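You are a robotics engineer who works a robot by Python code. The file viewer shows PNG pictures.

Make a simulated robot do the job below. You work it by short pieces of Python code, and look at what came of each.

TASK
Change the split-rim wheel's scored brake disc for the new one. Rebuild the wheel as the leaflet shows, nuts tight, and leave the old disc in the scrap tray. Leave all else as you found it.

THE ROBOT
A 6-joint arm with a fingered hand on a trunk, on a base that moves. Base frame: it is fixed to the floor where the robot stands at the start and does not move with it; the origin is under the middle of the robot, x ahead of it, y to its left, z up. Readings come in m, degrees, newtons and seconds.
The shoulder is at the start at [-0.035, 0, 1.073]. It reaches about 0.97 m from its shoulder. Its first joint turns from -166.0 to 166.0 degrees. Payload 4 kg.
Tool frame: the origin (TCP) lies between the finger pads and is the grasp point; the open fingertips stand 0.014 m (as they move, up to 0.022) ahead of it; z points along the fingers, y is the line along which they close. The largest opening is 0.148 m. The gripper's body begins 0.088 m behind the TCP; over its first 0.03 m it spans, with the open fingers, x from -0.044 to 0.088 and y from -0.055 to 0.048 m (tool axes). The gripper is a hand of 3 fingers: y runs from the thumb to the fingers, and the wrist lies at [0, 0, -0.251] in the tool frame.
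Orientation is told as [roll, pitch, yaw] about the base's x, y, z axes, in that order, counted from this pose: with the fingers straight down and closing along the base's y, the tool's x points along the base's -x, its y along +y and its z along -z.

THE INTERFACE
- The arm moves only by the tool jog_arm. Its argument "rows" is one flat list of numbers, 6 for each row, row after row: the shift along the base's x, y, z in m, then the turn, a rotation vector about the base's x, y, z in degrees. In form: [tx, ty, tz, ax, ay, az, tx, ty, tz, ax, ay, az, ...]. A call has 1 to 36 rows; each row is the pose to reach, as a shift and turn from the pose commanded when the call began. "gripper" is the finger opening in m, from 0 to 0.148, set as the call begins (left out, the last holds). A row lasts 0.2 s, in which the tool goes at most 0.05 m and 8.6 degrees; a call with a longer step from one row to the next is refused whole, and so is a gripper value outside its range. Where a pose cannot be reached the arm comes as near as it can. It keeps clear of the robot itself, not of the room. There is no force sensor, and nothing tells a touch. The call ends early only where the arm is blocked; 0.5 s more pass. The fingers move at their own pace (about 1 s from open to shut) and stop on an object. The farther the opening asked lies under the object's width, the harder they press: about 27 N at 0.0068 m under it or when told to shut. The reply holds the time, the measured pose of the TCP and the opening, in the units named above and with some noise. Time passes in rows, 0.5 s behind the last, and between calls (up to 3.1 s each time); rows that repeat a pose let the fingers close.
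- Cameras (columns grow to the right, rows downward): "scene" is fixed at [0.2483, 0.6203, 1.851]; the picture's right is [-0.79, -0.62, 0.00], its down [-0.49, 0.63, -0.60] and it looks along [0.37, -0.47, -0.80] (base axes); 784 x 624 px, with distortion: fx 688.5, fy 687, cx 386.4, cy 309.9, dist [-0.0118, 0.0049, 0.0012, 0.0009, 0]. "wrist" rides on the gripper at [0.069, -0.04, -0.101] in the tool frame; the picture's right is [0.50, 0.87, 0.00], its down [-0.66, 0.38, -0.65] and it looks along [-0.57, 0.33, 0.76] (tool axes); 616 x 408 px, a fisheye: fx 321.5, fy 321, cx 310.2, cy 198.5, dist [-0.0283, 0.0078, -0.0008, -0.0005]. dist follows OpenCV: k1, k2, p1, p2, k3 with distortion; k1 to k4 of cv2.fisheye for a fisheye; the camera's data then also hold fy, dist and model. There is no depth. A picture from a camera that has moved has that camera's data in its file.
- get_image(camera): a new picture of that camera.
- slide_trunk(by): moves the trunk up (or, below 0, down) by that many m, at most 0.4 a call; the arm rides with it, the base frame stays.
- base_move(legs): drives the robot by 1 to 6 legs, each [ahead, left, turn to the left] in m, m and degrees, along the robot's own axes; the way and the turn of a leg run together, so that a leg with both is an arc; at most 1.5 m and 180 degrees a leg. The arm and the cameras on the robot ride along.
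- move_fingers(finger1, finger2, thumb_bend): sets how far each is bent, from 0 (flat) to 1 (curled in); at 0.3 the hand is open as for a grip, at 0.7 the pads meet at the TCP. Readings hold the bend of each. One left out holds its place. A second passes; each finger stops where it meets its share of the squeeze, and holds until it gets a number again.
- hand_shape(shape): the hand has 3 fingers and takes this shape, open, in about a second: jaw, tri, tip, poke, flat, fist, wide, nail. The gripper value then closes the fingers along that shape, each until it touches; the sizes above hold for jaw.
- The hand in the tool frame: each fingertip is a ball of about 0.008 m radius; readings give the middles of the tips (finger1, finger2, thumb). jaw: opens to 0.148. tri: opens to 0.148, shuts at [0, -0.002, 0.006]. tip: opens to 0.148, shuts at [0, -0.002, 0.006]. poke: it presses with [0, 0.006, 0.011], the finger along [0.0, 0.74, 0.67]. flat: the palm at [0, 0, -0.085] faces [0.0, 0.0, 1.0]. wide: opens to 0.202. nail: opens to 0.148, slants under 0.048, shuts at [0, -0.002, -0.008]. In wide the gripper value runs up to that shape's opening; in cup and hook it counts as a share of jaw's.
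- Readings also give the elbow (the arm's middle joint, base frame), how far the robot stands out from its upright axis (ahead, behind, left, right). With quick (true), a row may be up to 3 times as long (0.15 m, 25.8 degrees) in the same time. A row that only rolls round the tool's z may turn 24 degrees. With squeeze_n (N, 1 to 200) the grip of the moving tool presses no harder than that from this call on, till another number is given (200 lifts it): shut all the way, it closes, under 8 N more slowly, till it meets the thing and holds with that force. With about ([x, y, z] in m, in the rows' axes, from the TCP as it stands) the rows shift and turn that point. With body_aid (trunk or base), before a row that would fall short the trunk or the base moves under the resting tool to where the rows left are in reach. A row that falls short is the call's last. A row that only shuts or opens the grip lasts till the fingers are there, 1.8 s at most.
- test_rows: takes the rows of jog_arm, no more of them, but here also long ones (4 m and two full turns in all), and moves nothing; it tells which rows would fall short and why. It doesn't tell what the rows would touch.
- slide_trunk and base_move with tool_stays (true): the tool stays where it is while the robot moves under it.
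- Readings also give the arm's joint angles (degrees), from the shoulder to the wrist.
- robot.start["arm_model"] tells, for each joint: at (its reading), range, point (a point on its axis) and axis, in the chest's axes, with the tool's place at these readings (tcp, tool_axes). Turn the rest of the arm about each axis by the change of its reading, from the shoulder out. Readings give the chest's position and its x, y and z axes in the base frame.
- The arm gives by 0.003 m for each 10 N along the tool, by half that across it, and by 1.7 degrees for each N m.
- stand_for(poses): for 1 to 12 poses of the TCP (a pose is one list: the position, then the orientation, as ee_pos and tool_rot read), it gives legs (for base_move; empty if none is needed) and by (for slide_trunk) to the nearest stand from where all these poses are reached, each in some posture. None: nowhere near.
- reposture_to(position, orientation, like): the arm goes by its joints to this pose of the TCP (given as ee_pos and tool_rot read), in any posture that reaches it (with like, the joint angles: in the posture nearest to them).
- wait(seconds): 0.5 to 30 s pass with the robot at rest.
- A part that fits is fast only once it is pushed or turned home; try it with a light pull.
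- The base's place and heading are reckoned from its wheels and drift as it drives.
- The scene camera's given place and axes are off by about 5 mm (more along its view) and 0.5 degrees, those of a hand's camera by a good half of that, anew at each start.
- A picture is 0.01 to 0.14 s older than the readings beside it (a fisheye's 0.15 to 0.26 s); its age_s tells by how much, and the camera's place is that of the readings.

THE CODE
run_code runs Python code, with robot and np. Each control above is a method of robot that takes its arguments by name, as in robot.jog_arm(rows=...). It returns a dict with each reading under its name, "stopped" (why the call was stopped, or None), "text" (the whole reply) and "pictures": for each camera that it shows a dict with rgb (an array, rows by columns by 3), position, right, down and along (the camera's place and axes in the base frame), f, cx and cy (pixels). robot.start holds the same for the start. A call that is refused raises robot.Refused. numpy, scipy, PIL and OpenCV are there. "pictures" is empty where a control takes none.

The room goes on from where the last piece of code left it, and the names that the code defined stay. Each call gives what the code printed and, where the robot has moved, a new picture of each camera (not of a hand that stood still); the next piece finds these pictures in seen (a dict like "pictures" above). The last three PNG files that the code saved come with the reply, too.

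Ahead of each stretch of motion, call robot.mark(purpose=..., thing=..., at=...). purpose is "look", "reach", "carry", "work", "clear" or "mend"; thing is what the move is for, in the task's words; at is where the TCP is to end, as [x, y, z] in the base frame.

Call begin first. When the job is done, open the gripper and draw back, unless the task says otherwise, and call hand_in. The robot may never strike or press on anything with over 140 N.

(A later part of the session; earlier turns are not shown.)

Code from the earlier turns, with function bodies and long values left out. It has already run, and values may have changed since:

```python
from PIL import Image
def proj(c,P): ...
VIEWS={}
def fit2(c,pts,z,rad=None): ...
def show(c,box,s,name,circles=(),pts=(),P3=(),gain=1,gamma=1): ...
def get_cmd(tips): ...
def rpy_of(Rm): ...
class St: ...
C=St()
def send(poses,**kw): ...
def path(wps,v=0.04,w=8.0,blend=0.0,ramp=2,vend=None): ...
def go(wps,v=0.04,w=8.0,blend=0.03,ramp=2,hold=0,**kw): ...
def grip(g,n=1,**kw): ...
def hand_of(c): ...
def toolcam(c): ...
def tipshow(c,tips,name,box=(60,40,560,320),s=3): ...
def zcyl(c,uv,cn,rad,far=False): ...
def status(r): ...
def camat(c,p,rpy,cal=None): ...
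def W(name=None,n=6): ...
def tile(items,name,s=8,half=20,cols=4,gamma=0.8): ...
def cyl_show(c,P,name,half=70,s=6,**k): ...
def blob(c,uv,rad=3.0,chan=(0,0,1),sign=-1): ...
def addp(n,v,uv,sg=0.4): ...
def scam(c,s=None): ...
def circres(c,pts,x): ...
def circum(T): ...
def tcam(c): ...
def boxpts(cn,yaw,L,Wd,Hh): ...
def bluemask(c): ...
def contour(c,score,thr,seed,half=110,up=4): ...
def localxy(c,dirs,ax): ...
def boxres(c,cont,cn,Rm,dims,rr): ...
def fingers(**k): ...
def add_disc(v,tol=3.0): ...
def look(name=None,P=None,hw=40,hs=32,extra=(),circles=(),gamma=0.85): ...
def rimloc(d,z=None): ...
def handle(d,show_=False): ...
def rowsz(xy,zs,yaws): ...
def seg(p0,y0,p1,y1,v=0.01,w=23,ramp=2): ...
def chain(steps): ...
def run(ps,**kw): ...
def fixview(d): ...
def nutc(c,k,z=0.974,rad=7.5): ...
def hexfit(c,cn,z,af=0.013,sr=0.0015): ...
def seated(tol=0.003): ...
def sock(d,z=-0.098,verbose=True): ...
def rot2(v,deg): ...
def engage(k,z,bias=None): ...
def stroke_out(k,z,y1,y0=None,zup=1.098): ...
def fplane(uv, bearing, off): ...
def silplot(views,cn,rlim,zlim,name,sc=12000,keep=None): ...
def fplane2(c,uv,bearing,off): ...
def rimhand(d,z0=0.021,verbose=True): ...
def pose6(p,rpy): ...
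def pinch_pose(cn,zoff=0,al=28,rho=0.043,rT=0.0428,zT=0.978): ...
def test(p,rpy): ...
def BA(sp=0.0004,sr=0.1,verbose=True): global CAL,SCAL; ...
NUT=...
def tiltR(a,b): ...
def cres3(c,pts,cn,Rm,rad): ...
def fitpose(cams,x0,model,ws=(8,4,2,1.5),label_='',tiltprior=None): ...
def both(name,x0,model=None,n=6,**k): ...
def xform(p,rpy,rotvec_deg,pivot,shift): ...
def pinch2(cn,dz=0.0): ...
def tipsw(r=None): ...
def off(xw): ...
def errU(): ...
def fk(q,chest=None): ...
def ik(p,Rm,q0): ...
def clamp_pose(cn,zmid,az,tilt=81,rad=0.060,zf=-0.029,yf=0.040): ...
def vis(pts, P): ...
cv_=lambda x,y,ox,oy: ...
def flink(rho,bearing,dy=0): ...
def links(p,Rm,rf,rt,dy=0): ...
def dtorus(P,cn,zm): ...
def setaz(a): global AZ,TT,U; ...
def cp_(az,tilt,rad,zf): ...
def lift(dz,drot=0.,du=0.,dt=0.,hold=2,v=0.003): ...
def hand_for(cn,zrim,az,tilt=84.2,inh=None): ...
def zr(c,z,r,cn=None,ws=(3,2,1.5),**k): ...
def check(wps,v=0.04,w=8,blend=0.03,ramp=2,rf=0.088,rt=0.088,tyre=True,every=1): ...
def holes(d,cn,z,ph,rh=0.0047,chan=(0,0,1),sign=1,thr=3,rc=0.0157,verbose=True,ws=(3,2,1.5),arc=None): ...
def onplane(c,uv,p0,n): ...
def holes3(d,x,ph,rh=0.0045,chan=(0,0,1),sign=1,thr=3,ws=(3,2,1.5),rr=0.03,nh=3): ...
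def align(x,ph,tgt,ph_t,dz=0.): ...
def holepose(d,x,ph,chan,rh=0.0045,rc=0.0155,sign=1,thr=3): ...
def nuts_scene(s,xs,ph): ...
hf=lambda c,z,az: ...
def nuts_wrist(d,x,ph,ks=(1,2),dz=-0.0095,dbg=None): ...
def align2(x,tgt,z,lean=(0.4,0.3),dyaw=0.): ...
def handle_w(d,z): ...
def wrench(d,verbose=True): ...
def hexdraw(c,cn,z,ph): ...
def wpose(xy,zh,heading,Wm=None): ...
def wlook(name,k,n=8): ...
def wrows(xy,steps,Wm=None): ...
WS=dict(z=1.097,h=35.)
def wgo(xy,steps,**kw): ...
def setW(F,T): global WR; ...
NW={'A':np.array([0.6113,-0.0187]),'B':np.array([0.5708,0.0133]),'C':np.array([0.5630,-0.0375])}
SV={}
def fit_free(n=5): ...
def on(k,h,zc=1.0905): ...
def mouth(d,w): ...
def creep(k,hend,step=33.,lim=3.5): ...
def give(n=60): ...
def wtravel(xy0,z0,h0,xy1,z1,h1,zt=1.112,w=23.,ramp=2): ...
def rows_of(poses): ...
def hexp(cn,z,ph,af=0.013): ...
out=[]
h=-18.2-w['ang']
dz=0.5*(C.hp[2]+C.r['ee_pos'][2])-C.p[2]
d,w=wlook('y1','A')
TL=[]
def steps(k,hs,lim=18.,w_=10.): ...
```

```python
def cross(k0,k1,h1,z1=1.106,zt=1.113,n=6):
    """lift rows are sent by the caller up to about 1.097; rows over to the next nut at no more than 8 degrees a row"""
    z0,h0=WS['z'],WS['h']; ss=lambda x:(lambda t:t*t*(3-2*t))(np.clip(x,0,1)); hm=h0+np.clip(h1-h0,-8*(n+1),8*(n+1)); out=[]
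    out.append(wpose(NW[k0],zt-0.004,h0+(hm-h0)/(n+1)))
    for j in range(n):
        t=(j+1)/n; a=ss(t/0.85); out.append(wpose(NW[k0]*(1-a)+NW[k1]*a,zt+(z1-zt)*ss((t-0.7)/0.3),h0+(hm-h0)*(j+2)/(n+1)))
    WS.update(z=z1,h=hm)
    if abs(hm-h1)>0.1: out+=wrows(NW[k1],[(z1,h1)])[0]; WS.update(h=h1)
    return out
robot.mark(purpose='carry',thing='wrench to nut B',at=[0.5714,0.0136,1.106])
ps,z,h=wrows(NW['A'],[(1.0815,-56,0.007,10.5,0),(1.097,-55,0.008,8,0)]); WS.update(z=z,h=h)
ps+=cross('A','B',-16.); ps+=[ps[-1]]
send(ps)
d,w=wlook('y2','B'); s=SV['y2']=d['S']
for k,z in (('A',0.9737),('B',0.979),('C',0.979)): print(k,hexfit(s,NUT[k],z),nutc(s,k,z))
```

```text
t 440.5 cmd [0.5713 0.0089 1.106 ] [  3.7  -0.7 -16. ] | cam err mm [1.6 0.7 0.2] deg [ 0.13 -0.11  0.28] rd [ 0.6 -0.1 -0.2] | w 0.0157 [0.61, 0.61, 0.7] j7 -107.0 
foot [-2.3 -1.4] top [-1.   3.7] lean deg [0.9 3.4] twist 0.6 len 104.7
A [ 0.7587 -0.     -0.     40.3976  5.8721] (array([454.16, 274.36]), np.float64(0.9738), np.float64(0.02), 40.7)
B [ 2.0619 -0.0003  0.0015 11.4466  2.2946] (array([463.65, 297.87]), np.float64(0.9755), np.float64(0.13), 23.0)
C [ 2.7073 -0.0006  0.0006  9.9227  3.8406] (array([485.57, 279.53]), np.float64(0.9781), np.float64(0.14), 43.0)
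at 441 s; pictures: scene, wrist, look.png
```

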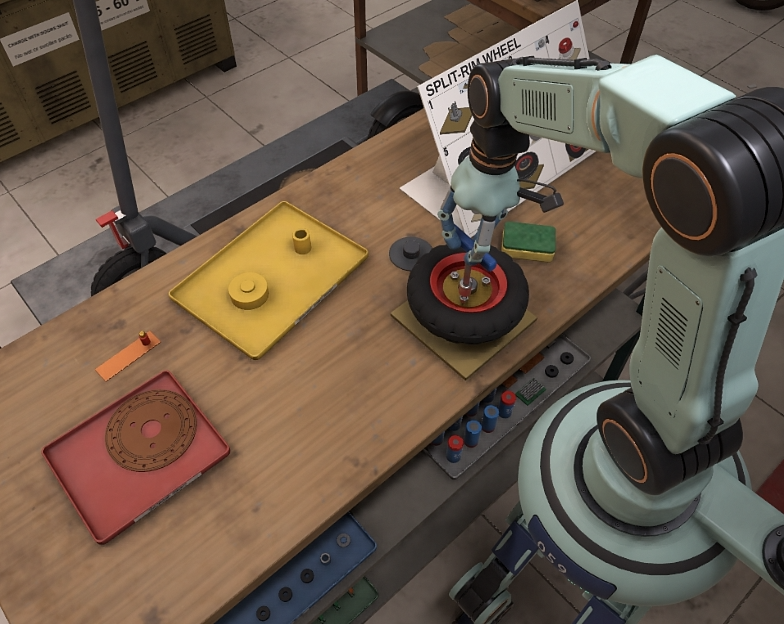

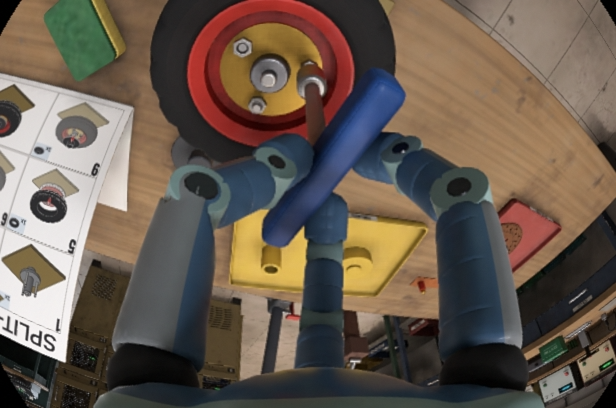

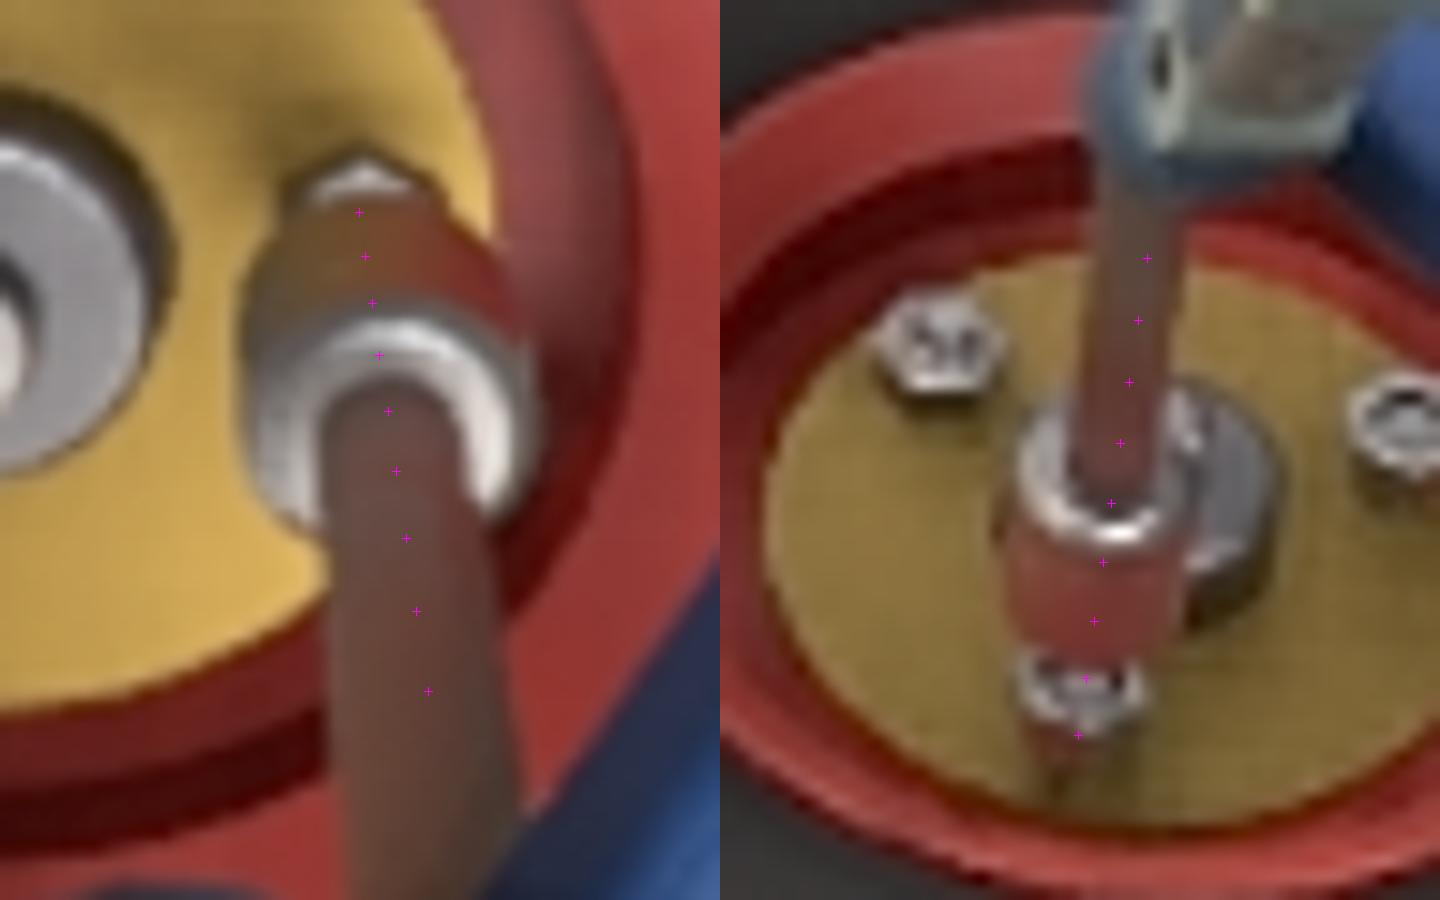

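```python
w=fit_free()
robot.mark(purpose='work',thing='nut B',at=[0.5714,0.0136,1.082])
on('B',-17.5,1.0915)
d,w=wlook('y3','B')
```

```text
foot [-2.3 -1.4] top [-1.   3.7] lean deg [0.9 3.4] twist 0.6 len 104.7
t 441.8 cmd [0.571  0.0094 1.087 ] [  3.4  -0.9 -17.5] | cam err mm [2.5 0.5 1. ] deg [ 0.33 -0.01  0.02] rd [0.6 1.1 1.5] | w 0.0157 [0.61, 0.61, 0.7] j7 -105.5 
   tips [[0.0155, 0.0173, 0.0093], [-0.0171, 0.0168, 0.0091], [-0.0003, -0.0096, 0.0066]] finger twist 0.9
   high by 1.3 mm
foot [-2.  -1.8] top [-0.9  3.5] lean deg [0.7 3.6] twist 0.5 len 104.6
at 442 s; pictures: scene, wrist, look.png
```

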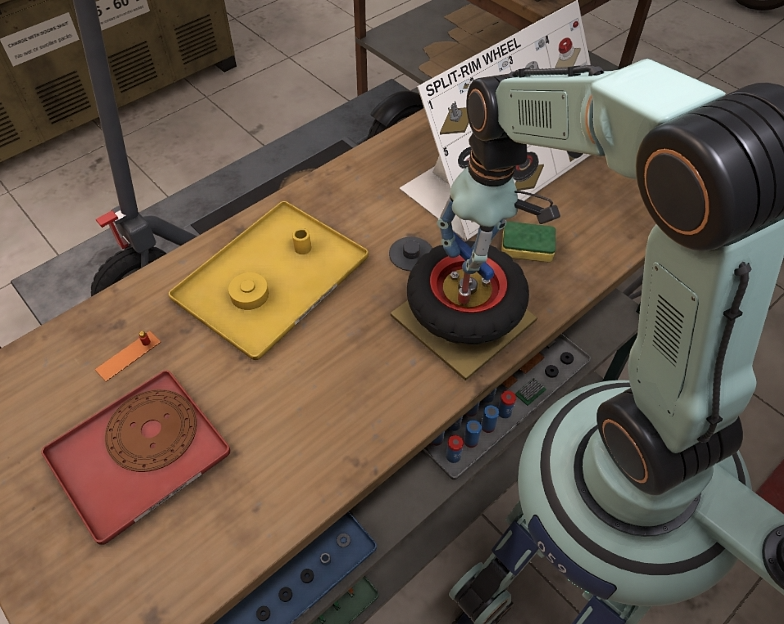

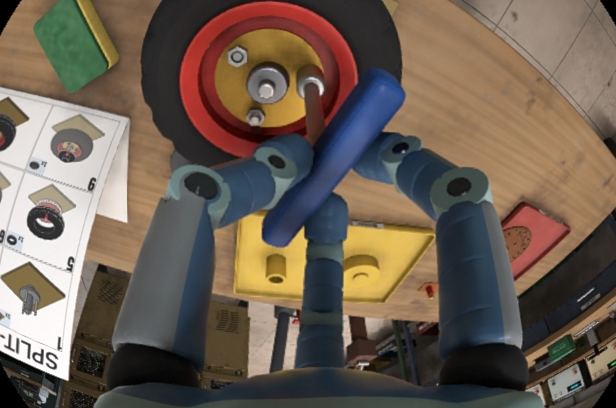

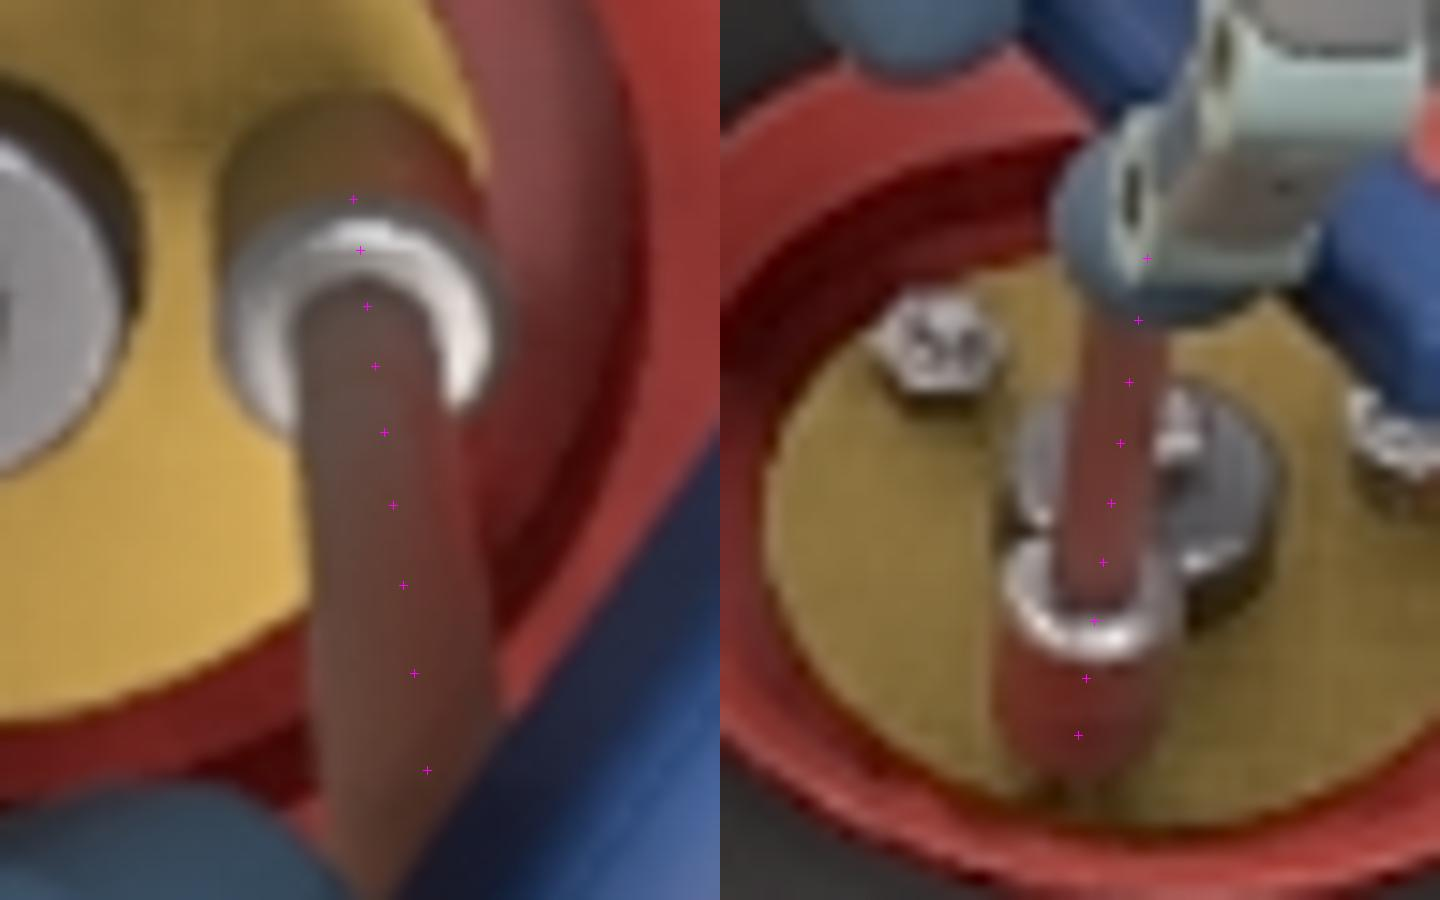

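```python
def stroke(k,zl=1.097,hend=-275.,hnext=31.,zd=1.082):
    wgo(NW[k],[(zd,WS['h'],0.006),(zd,hend),(zl,hend+1,0.008),(zl,hnext)])
    return fit_free()
w=stroke('B')
d,w=wlook('y4','B')
```

```text
t 448.4 cmd [0.5743 0.0105 1.097 ] [ 3.4 -0.9 31. ] | cam err mm [ 1.7  0.9 -0.8] deg [0.18 0.03 0.19] rd [-0.3  0.9 -0.5] | w 0.0158 [0.61, 0.6, 0.7] j7 -151.9 
   tips [[0.0155, 0.0168, 0.0089], [-0.0171, 0.0168, 0.0091], [-0.0003, -0.0096, 0.0066]] finger twist 0.0
foot [-2.4 -1.3] top [-0.7  3.9] lean deg [1.1 3.5] twist -0.1 len 104.4
foot [-2.4 -1.3] top [-0.7  3.9] lean deg [1.2 3.5] twist -0.1 len 104.4
at 448 s; pictures: scene, wrist, look.png
```

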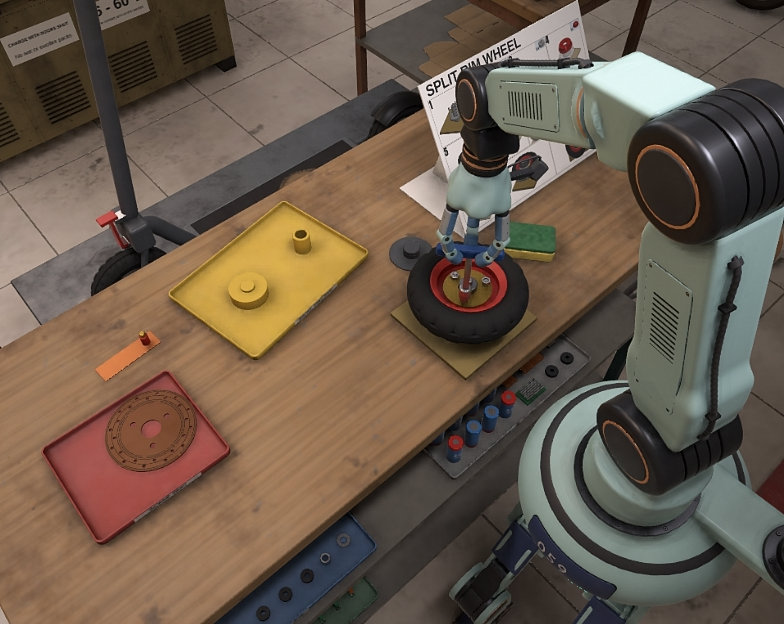

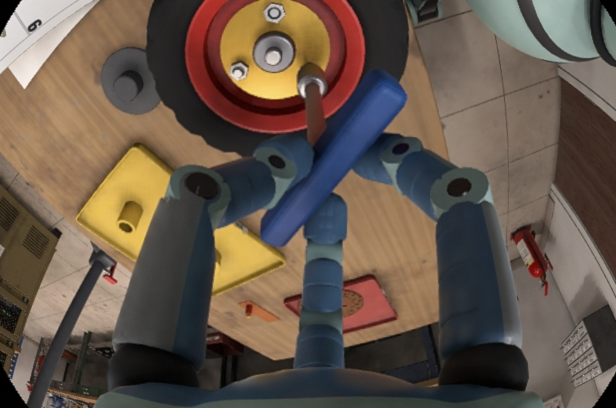

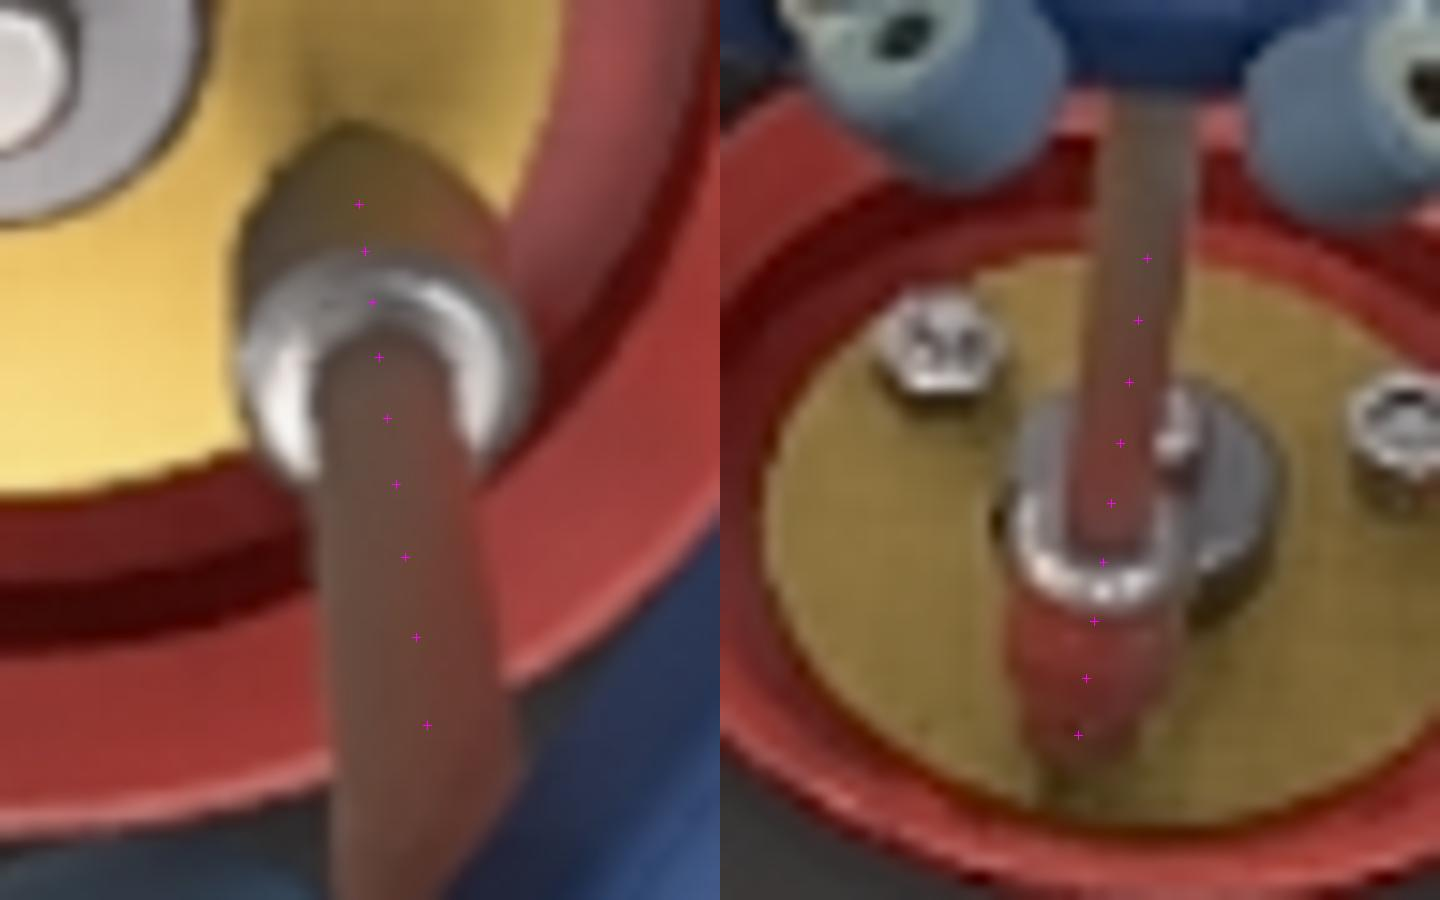

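```python
NB=1
for zc,zl in ((1.0905,1.096),(1.0895,1.095),(1.0885,1.095)):
    on('B',31.,zc); stroke('B',zl); NB+=1
print('strokes',NB)
d,w=wlook('y5','B')
```

```text
t 449.3 cmd [0.5741 0.0102 1.086 ] [ 3.5 -1.1 31. ] | cam err mm [ 0.3  1.4 -0.9] deg [ 0.22 -0.16  0.15] rd [-0.9  0.3  0.2] | w 0.0158 [0.61, 0.6, 0.7] j7 -152.7 
   tips [[0.0155, 0.0168, 0.0089], [-0.0171, 0.0168, 0.0091], [-0.0003, -0.0096, 0.0066]] finger twist 0.0
   high by -0.3 mm
t 456.3 cmd [0.5741 0.0102 1.096 ] [ 3.5 -1.1 31. ] | cam err mm [ 0.3  0.7 -0.2] deg [0.08 0.16 0.21] rd [-0.3  0.1 -0.9] | w 0.0158 [0.61, 0.6, 0.7] j7 -152.1 
   tips [[0.0155, 0.0168, 0.0089], [-0.0171, 0.0168, 0.0091], [-0.0003, -0.0096, 0.0066]] finger twist 0.0
foot [-2.4 -1.3] top [-0.6  3.9] lean deg [1.2 3.5] twist -0.5 len 104.5
t 457.4 cmd [0.574  0.0101 1.085 ] [ 3.5 -1.2 31. ] | cam err mm [ 1.6  1.3 -0. ] deg [ 0.09 -0.22  0.01] rd [-1.  -0.4 -1. ] | w 0.0158 [0.61, 0.6, 0.7] j7 -152.7 
   tips [[0.0155, 0.0168, 0.0089], [-0.0171, 0.0168, 0.0091], [-0.0003, -0.0096, 0.0066]] finger twist 0.0
   high by -0.5 mm
t 464.5 cmd [0.574  0.0101 1.095 ] [ 3.5 -1.2 31. ] | cam err mm [1.  2.1 1.1] deg [ 0.33 -0.09  0.09] rd [-0.2  0.7  0.6] | w 0.0158 [0.61, 0.6, 0.7] j7 -152.4 
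   tips [[0.0155, 0.0168, 0.0089], [-0.0171, 0.0168, 0.0091], [-0.0003, -0.0096, 0.0066]] finger twist 0.0
foot [-2.4 -1.3] top [-0.6  3.8] lean deg [1.2 3.5] twist -0.5 len 104.5
t 465.4 cmd [0.574  0.0101 1.084 ] [ 3.5 -1.2 31. ] | cam err mm [ 0.1  0.9 -0.4] deg [ 0.2   0.06 -0.07] rd [-0.1  0.4  0.1] | w 0.0158 [0.61, 0.6, 0.7] j7 -152.4 
   tips [[0.0155, 0.0168, 0.0089], [-0.0171, 0.0168, 0.0091], [-0.0003, -0.0096, 0.0066]] finger twist 0.0
   high by -0.1 mm
t 472.5 cmd [0.574  0.0101 1.095 ] [ 3.5 -1.2 31. ] | cam err mm [ 0.8  1.4 -0.3] deg [ 0.05 -0.13  0.2 ] rd [-0.2  0.8 -0.3] | w 0.0158 [0.62, 0.6, 0.7] j7 -152.4 
   tips [[0.0155, 0.0168, 0.0089], [-0.0171, 0.0168, 0.0091], [-0.0003, -0.0096, 0.0066]] finger twist 0.0
foot [-2.5 -1.3] top [-0.8  3.8] lean deg [1.2 3.5] twist -0.7 len 104.2
strokes 4
foot [-2.5 -1.3] top [-0.8  3.9] lean deg [1.2 3.5] twist -0.6 len 104.2
at 472 s; pictures: scene, wrist, look.png
```

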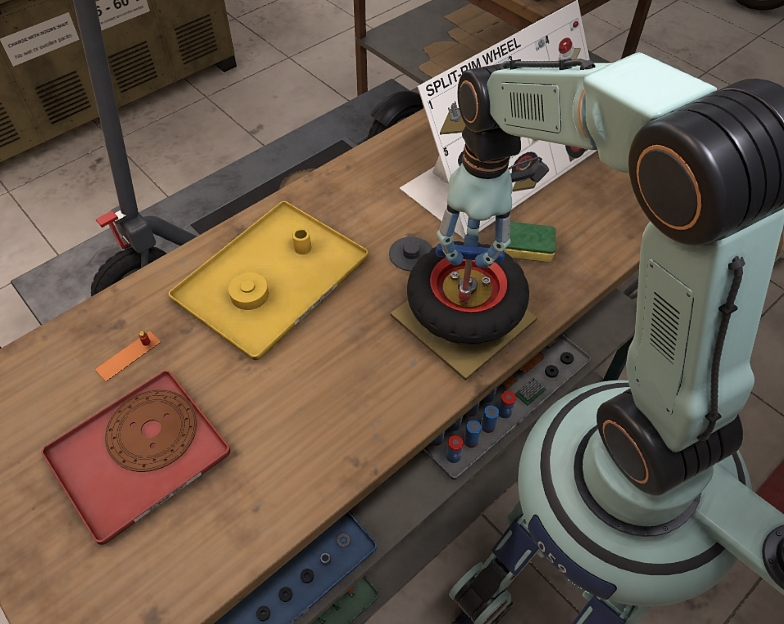

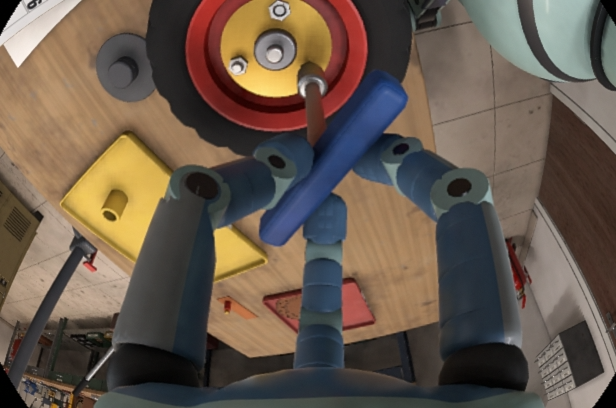

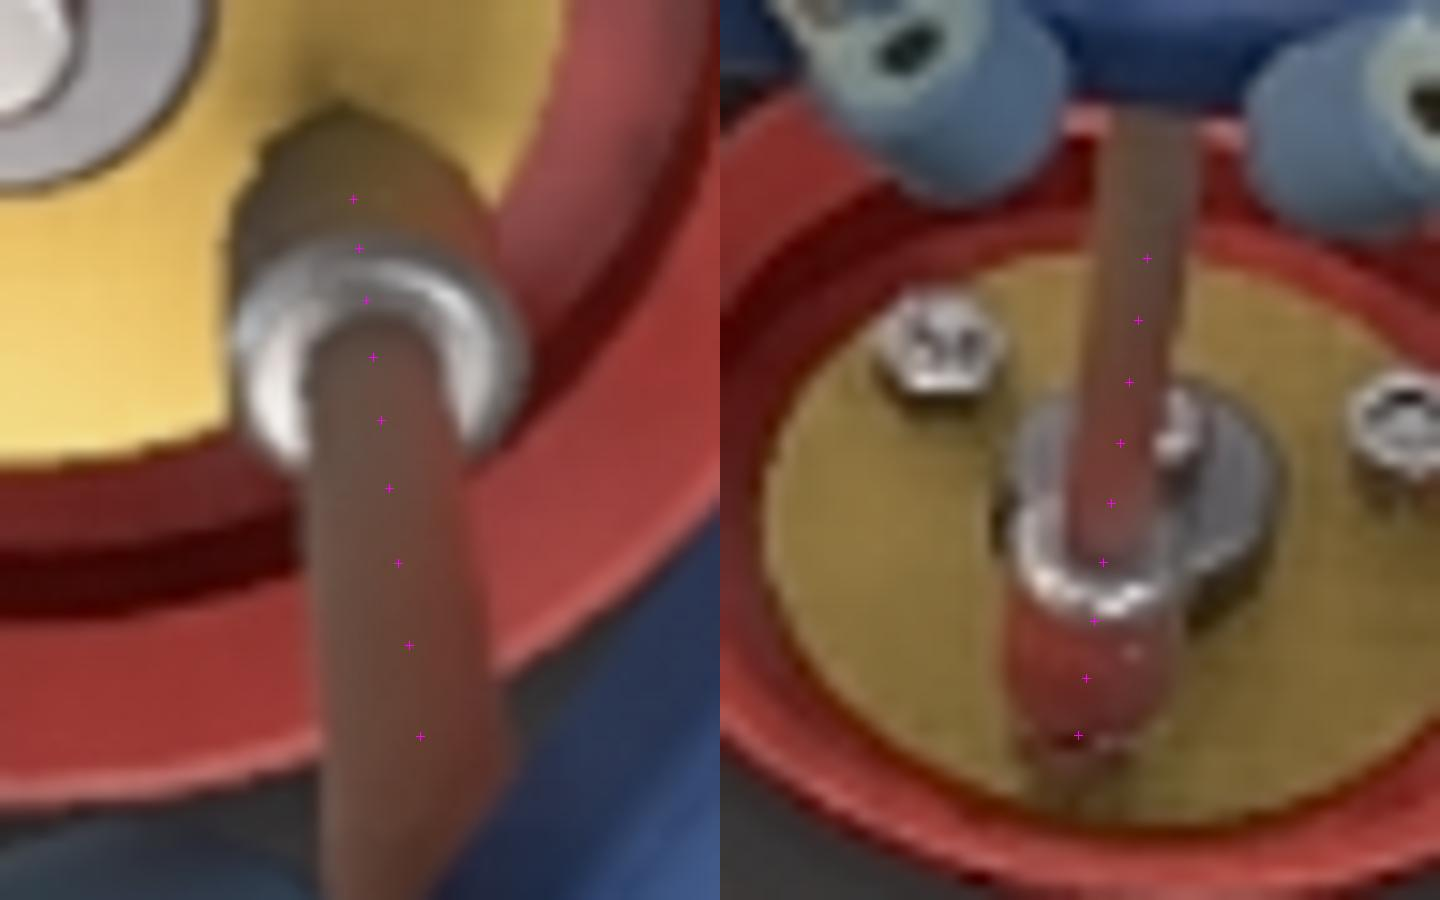

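```python
on('B',31.,1.0875)
wgo(NW['B'],[(1.0815,31.,0.006),(1.0815,-190.)]); w=wrench(W(n=4))
if w['ang']<8: steps('B',[-235,-275],lim=15,w_=15.)
```

```text
t 473.4 cmd [0.5742 0.0102 1.083 ] [ 3.5 -1.2 31. ] | cam err mm [ 0.3  1.5 -0.4] deg [ 0.03 -0.11  0.04] rd [ 0.  -0.   0.9] | w 0.0158 [0.62, 0.6, 0.7] j7 -152.5 
   tips [[0.0155, 0.0168, 0.0089], [-0.0171, 0.0168, 0.0091], [-0.0003, -0.0096, 0.0066]] finger twist 0.0
   high by 0.3 mm
t 476.4 cmd [0.5715 0.018  1.0815] [   3.5   -1.2 -190. ] | cam err mm [ 0.1 -0.2  0.1] deg [ 0.12 -0.33  0.18] rd [-1.6  0.8  1.4] | w 0.0157 [0.62, 0.6, 0.7] j7 78.0 
   tips [[0.0155, 0.0168, 0.0089], [-0.0171, 0.0168, 0.0091], [-0.0003, -0.0096, 0.0066]] finger twist 0.0
foot [-3.1 -0.6] top [0.1 3.9] lean deg [2.2 3. ] twist 0.1 len 104.8
t 477.4 cmd [0.5746 0.0166 1.0815] [   3.5   -1.2 -235. ] | cam err mm [ 0.9  0.6 -0.2] deg [ 0.1  -0.24  0.07] rd [0.2 0.3 0.7] | w 0.0153 [0.62, 0.6, 0.7] j7 120.9 
   tips [[0.0162, 0.0177, 0.0096], [-0.0171, 0.0168, 0.0091], [-0.0003, -0.0096, 0.0066]] finger twist 1.5
foot [-2.8 -1.3] top [0.1 3.9] lean deg [1.9 3.5] twist 0.9 len 104.2
   == hand -235 twist 0.9 handle -234.1
t 478.4 cmd [0.5758 0.0138 1.0815] [   3.5   -1.2 -275. ] | cam err mm [0.1 1.3 0.3] deg [ 0.07 -0.2   0.36] rd [-0.1 -0.4  0. ] | w 0.0149 [0.61, 0.61, 0.7] j7 157.4 
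   tips [[0.0148, 0.016, 0.0095], [-0.0162, 0.0186, 0.009], [-0.0003, -0.0096, 0.0066]] finger twist -4.8
foot [-2.8 -1.3] top [-0.5  3.7] lean deg [1.6 3.4] twist 4.6 len 104.1
   == hand -275 twist 4.6 handle -270.4
at 478 s; pictures: scene, wrist
```

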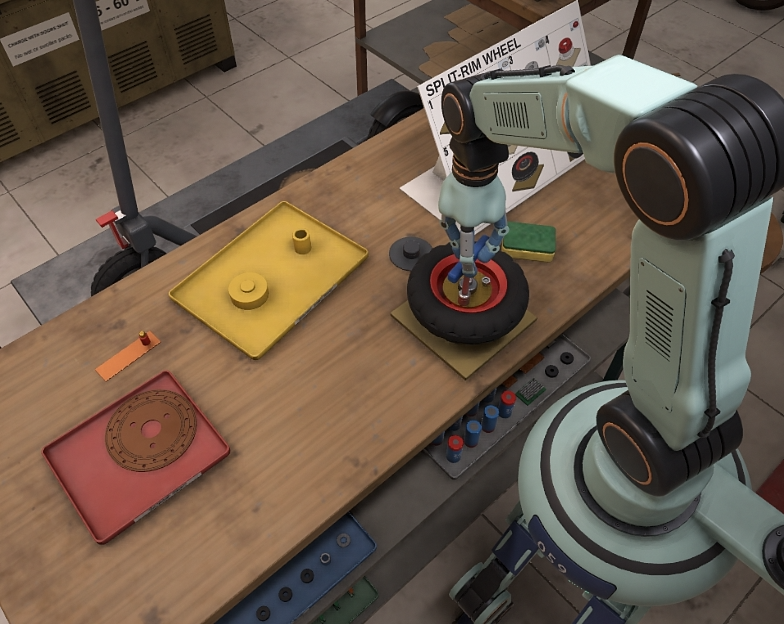

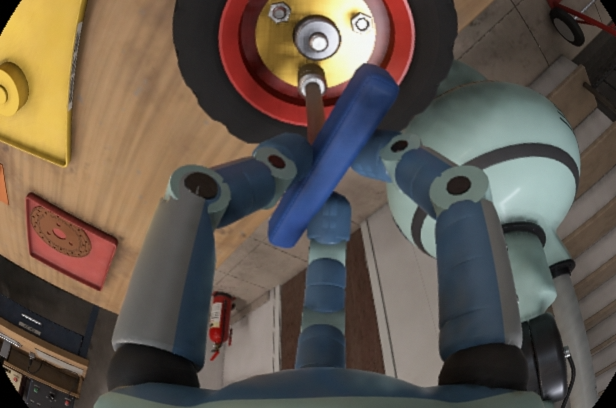

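```python
wgo(NW['B'],[(1.0815,-267,0.007,8,0),(1.095,-266,0.007,8,0),(1.095,-84.)])
w=fit_free()
on('B',-84.4-w['ang'],1.087)
steps('B',[-170,-205],lim=17,w_=15.)
```

```text
t 481.3 cmd [0.5672 0.0125 1.095 ] [  3.5  -1.2 -84. ] | cam err mm [ 1.5  0.3 -0.3] deg [ 0.12 -0.12  0.19] rd [ 0.   1.3 -0.9] | w 0.0156 [0.62, 0.61, 0.7] j7 -35.2 
   tips [[0.0152, 0.0172, 0.0087], [-0.0171, 0.0178, 0.0088], [-0.0003, -0.0096, 0.0066]] finger twist -1.1
foot [-2.7 -1.1] top [-0.5  3.6] lean deg [1.5 3.1] twist -0.1 len 104.6
t 482.2 cmd [0.5674 0.0129 1.0825] [  3.1  -1.5 -84.3] | cam err mm [ 0.4 -1.3  1.4] deg [-0.11  0.04 -0.02] rd [-0.4 -0.7 -0.5] | w 0.0156 [0.62, 0.61, 0.7] j7 -34.2 
   tips [[0.0152, 0.0172, 0.0087], [-0.0171, 0.0178, 0.0088], [-0.0003, -0.0096, 0.0066]] finger twist -1.1
   high by 0.4 mm
t 483.8 cmd [0.5704 0.0175 1.0815] [   3.1   -1.5 -170. ] | cam err mm [-1.1  0.8  1.2] deg [-0.17 -0.37  0.76] rd [-0.1  0.7  0.2] | w 0.0135 [0.61, 0.62, 0.7] j7 56.8 
   tips [[0.018, 0.0134, 0.0089], [-0.0119, 0.0215, 0.0074], [-0.0003, -0.0096, 0.0066]] finger twist -15.2
foot [-3.7  0.3] top [-1.7  4. ] lean deg [1.3 2.5] twist 18.4 len 107.0
   == hand -170 twist 18.4 handle -151.6
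at 484 s; pictures: scene, wrist
```

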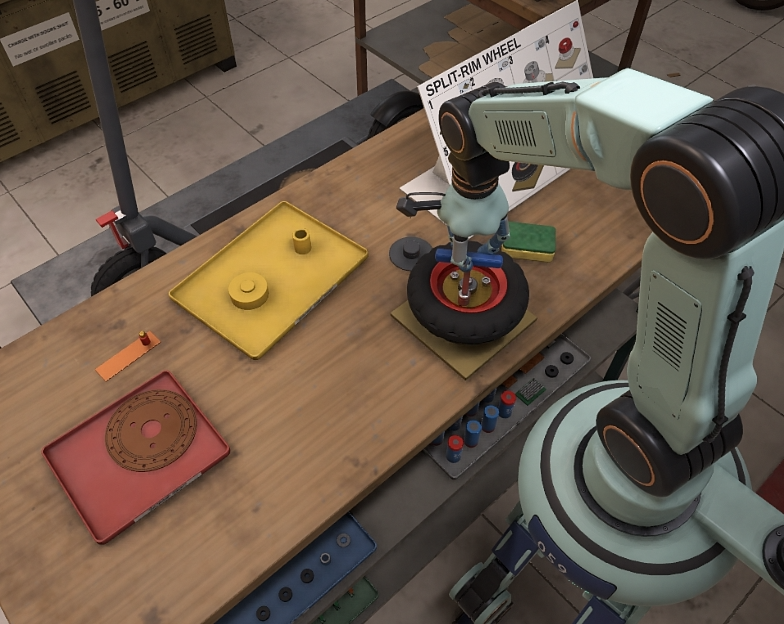

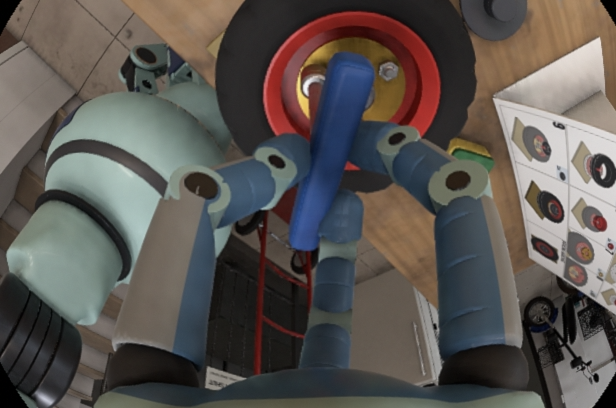

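```python
steps('B',[-200],lim=25,w_=7.5)
```

```text
t 485.0 cmd [0.5725 0.0175 1.0815] [   3.1   -1.5 -200. ] | cam err mm [-0.8  0.3  0.7] deg [0.04 0.21 0.57] rd [-0.3  0.3  1.1] | w 0.0135 [0.61, 0.62, 0.7] j7 86.7 
   tips [[0.018, 0.0134, 0.0089], [-0.0119, 0.0215, 0.0074], [-0.0003, -0.0096, 0.0066]] finger twist -15.2
foot [-3.5  0.1] top [-2.4  3.8] lean deg [0.7 2.4] twist 18.5 len 105.8
   == hand -200 twist 18.5 handle -181.5
at 485 s; pictures: scene, wrist
```

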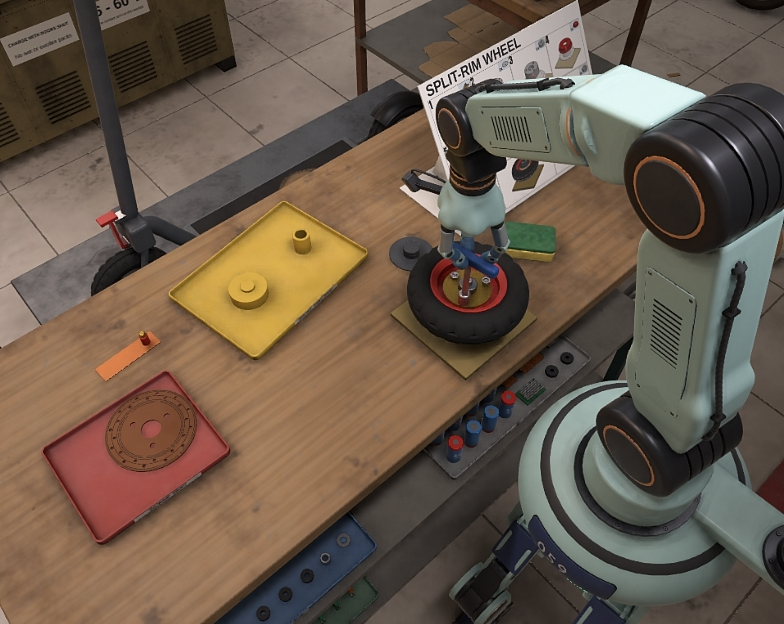

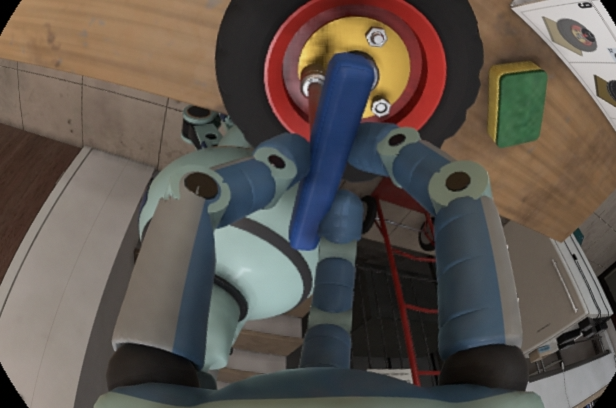

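```python
steps('B',[-155],lim=25,w_=9.)
```

```text
t 486.5 cmd [0.5694 0.0171 1.0815] [   3.1   -1.5 -155. ] | cam err mm [-0.6 -0.6 -0.7] deg [-0.06 -0.06 -0.05] rd [0.3 1.2 1.4] | w 0.0164 [0.63, 0.6, 0.7] j7 42.0 
   tips [[0.0108, 0.0201, 0.0079], [-0.0197, 0.0136, 0.0096], [-0.0003, -0.0096, 0.0066]] finger twist 12.0
foot [-1.9  0.3] top [1.7 4.2] lean deg [2.4 2.6] twist -10.5 len 104.9
   == hand -155 twist -10.5 handle -165.5
at 486 s; pictures: scene, wrist
```

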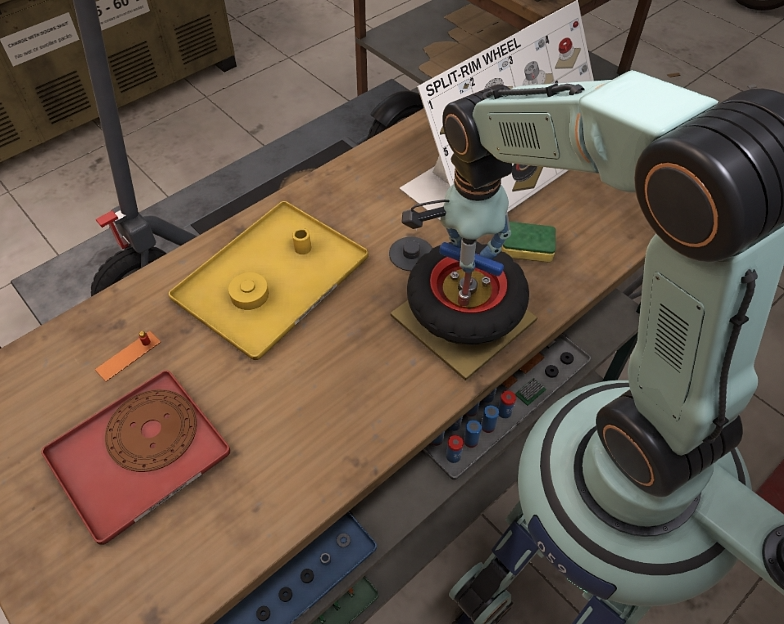

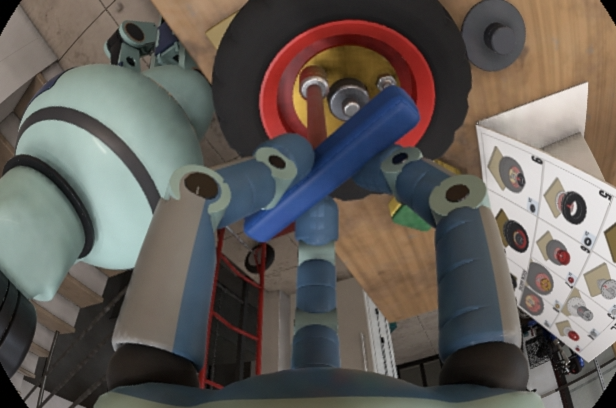

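```python
steps('B',[-224],lim=25,w_=10.)
```

```text
t 488.5 cmd [0.574  0.0167 1.0815] [   3.1   -1.5 -224. ] | cam err mm [-1.6  1.2 -0.5] deg [-0.51 -0.14  0.92] rd [-2.4  1.6 -0.2] | w 0.012 [0.62, 0.64, 0.7] j7 108.7 
   tips [[0.0177, 0.0118, 0.0079], [-0.0066, 0.0262, 0.0063], [0.0, -0.01, 0.0077]] finger twist -30.7
numpy/_core/fromnumeric.py:3860: RuntimeWarning: Mean of empty slice.
  return _methods._mean(a, axis=axis, dtype=dtype,
numpy/_core/_methods.py:144: RuntimeWarning: invalid value encountered in scalar divide
  ret = ret.dtype.type(ret / rcount)
foot [0. 0.] top [-3.6  3.2] lean deg [-2.5  2.2] twist 30.8 len 104.8
   == hand -224 twist 30.8 handle -193.2
at 488 s; pictures: scene, wrist
```

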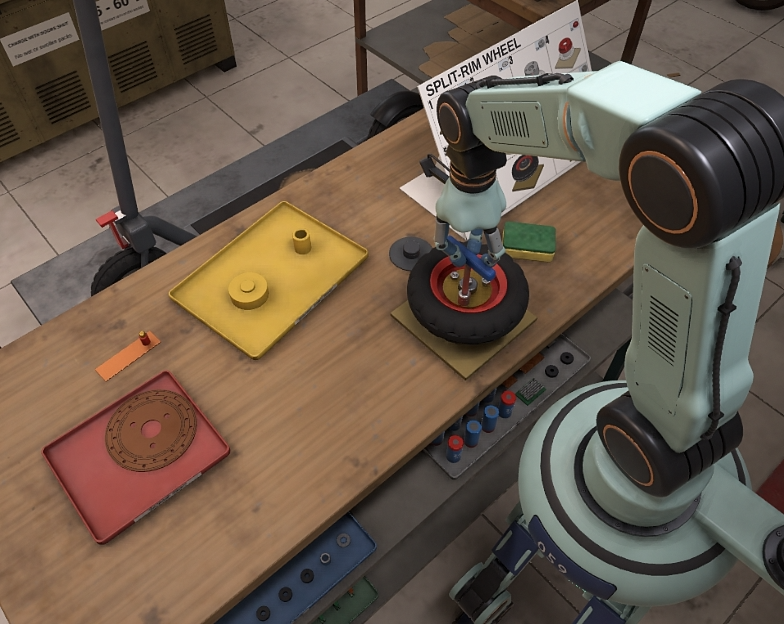

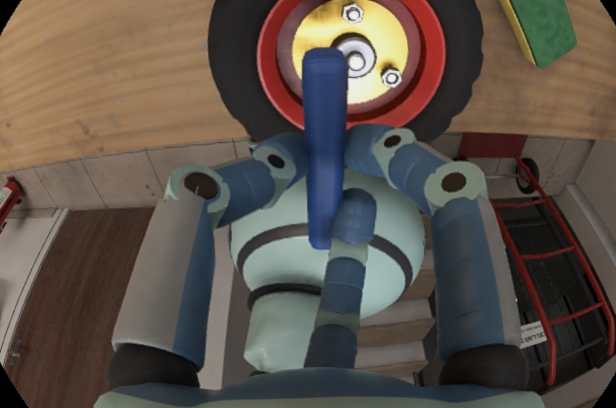

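```python
steps('B',[-185],lim=40,w_=8.)
d,w=wlook('y6','B')
```

```text
t 489.9 cmd [0.5715 0.0176 1.0815] [   3.1   -1.5 -185. ] | cam err mm [-0.9 -0.1 -0.1] deg [-0.    0.08  0.28] rd [-0.2  0.9  0.1] | w 0.0143 [0.63, 0.6, 0.7] j7 72.2 
   tips [[0.0109, 0.0177, 0.0085], [-0.0177, 0.016, 0.0093], [0.0003, -0.0087, 0.0071]] finger twist 3.4
foot [-2.4  0.5] top [0.4 4.3] lean deg [1.9 2.6] twist -2.6 len 104.4
   == hand -185 twist -2.6 handle -187.6
foot [-2.4  0.5] top [0.4 4.3] lean deg [1.9 2.6] twist -2.5 len 104.4
at 490 s; pictures: scene, wrist, look.png
```

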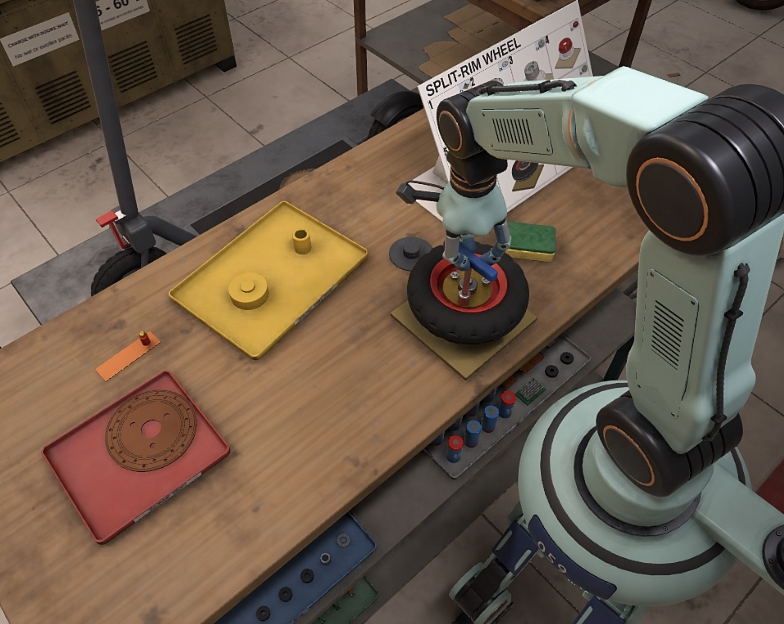

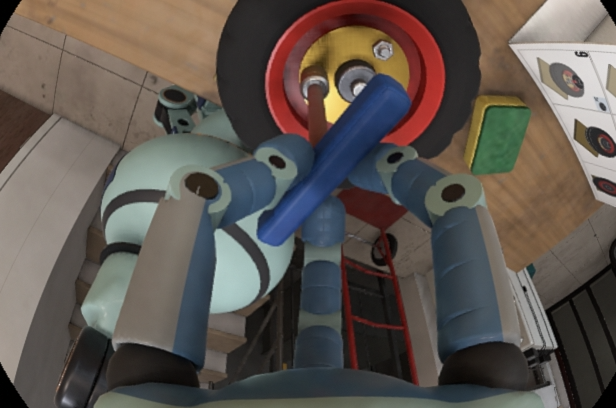

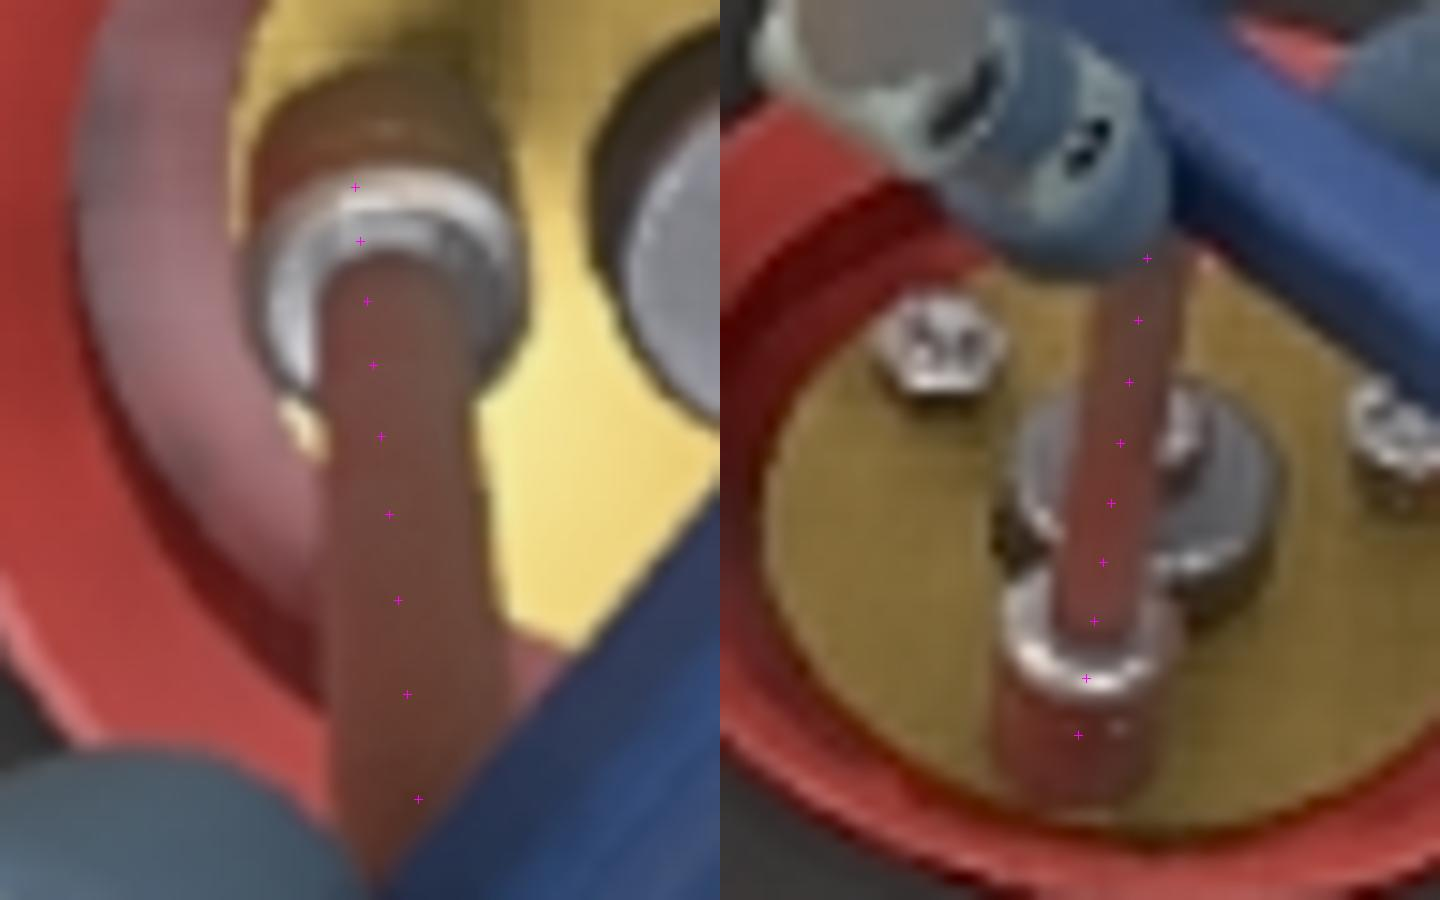

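```python
robot.mark(purpose='carry',thing='wrench to nut C',at=[0.5637,-0.0377,1.106])
ps,z,h=wrows(NW['B'],[(1.097,-185,0.008,8,0)]); WS.update(z=z,h=h)
ps+=cross('B','C',-18.); ps+=[ps[-1]]
send(ps)
d,w=wlook('y7','C'); s=SV['y7']=d['S']
for k,z in (('A',0.9737),('B',0.9737),('C',0.979)): print(k,hexfit(s,NUT[k],z),nutc(s,k,z))
```

```text
t 493.5 cmd [ 0.5627 -0.0416  1.106 ] [  3.1  -1.5 -18. ] | cam err mm [ 2.9  1.3 -0.5] deg [ 0.26 -0.11  0.16] rd [ 0.3 -0.5  0.4] | w 0.0144 [0.63, 0.6, 0.7] j7 -111.6 
foot [-4.5  0.8] top [-1.2  4.4] lean deg [2.2 2.4] twist -3.6 len 102.6
A [ 1.4907 -0.     -0.     39.1317  5.4081] (array([454.2 , 274.35]), np.float64(0.9738), np.float64(0.03), 41.0)
B [ 3.2693  0.0006  0.0003 25.6124  7.3018] (array([463.27, 298.63]), np.float64(0.9734), np.float64(0.4), 46.4)
C [ 0.7356 -0.0012  0.0015 18.5774  1.1773] (array([486.04, 281.24]), np.float64(0.974), np.float64(0.91), 11.8)
at 494 s; pictures: scene, wrist, look.png
```

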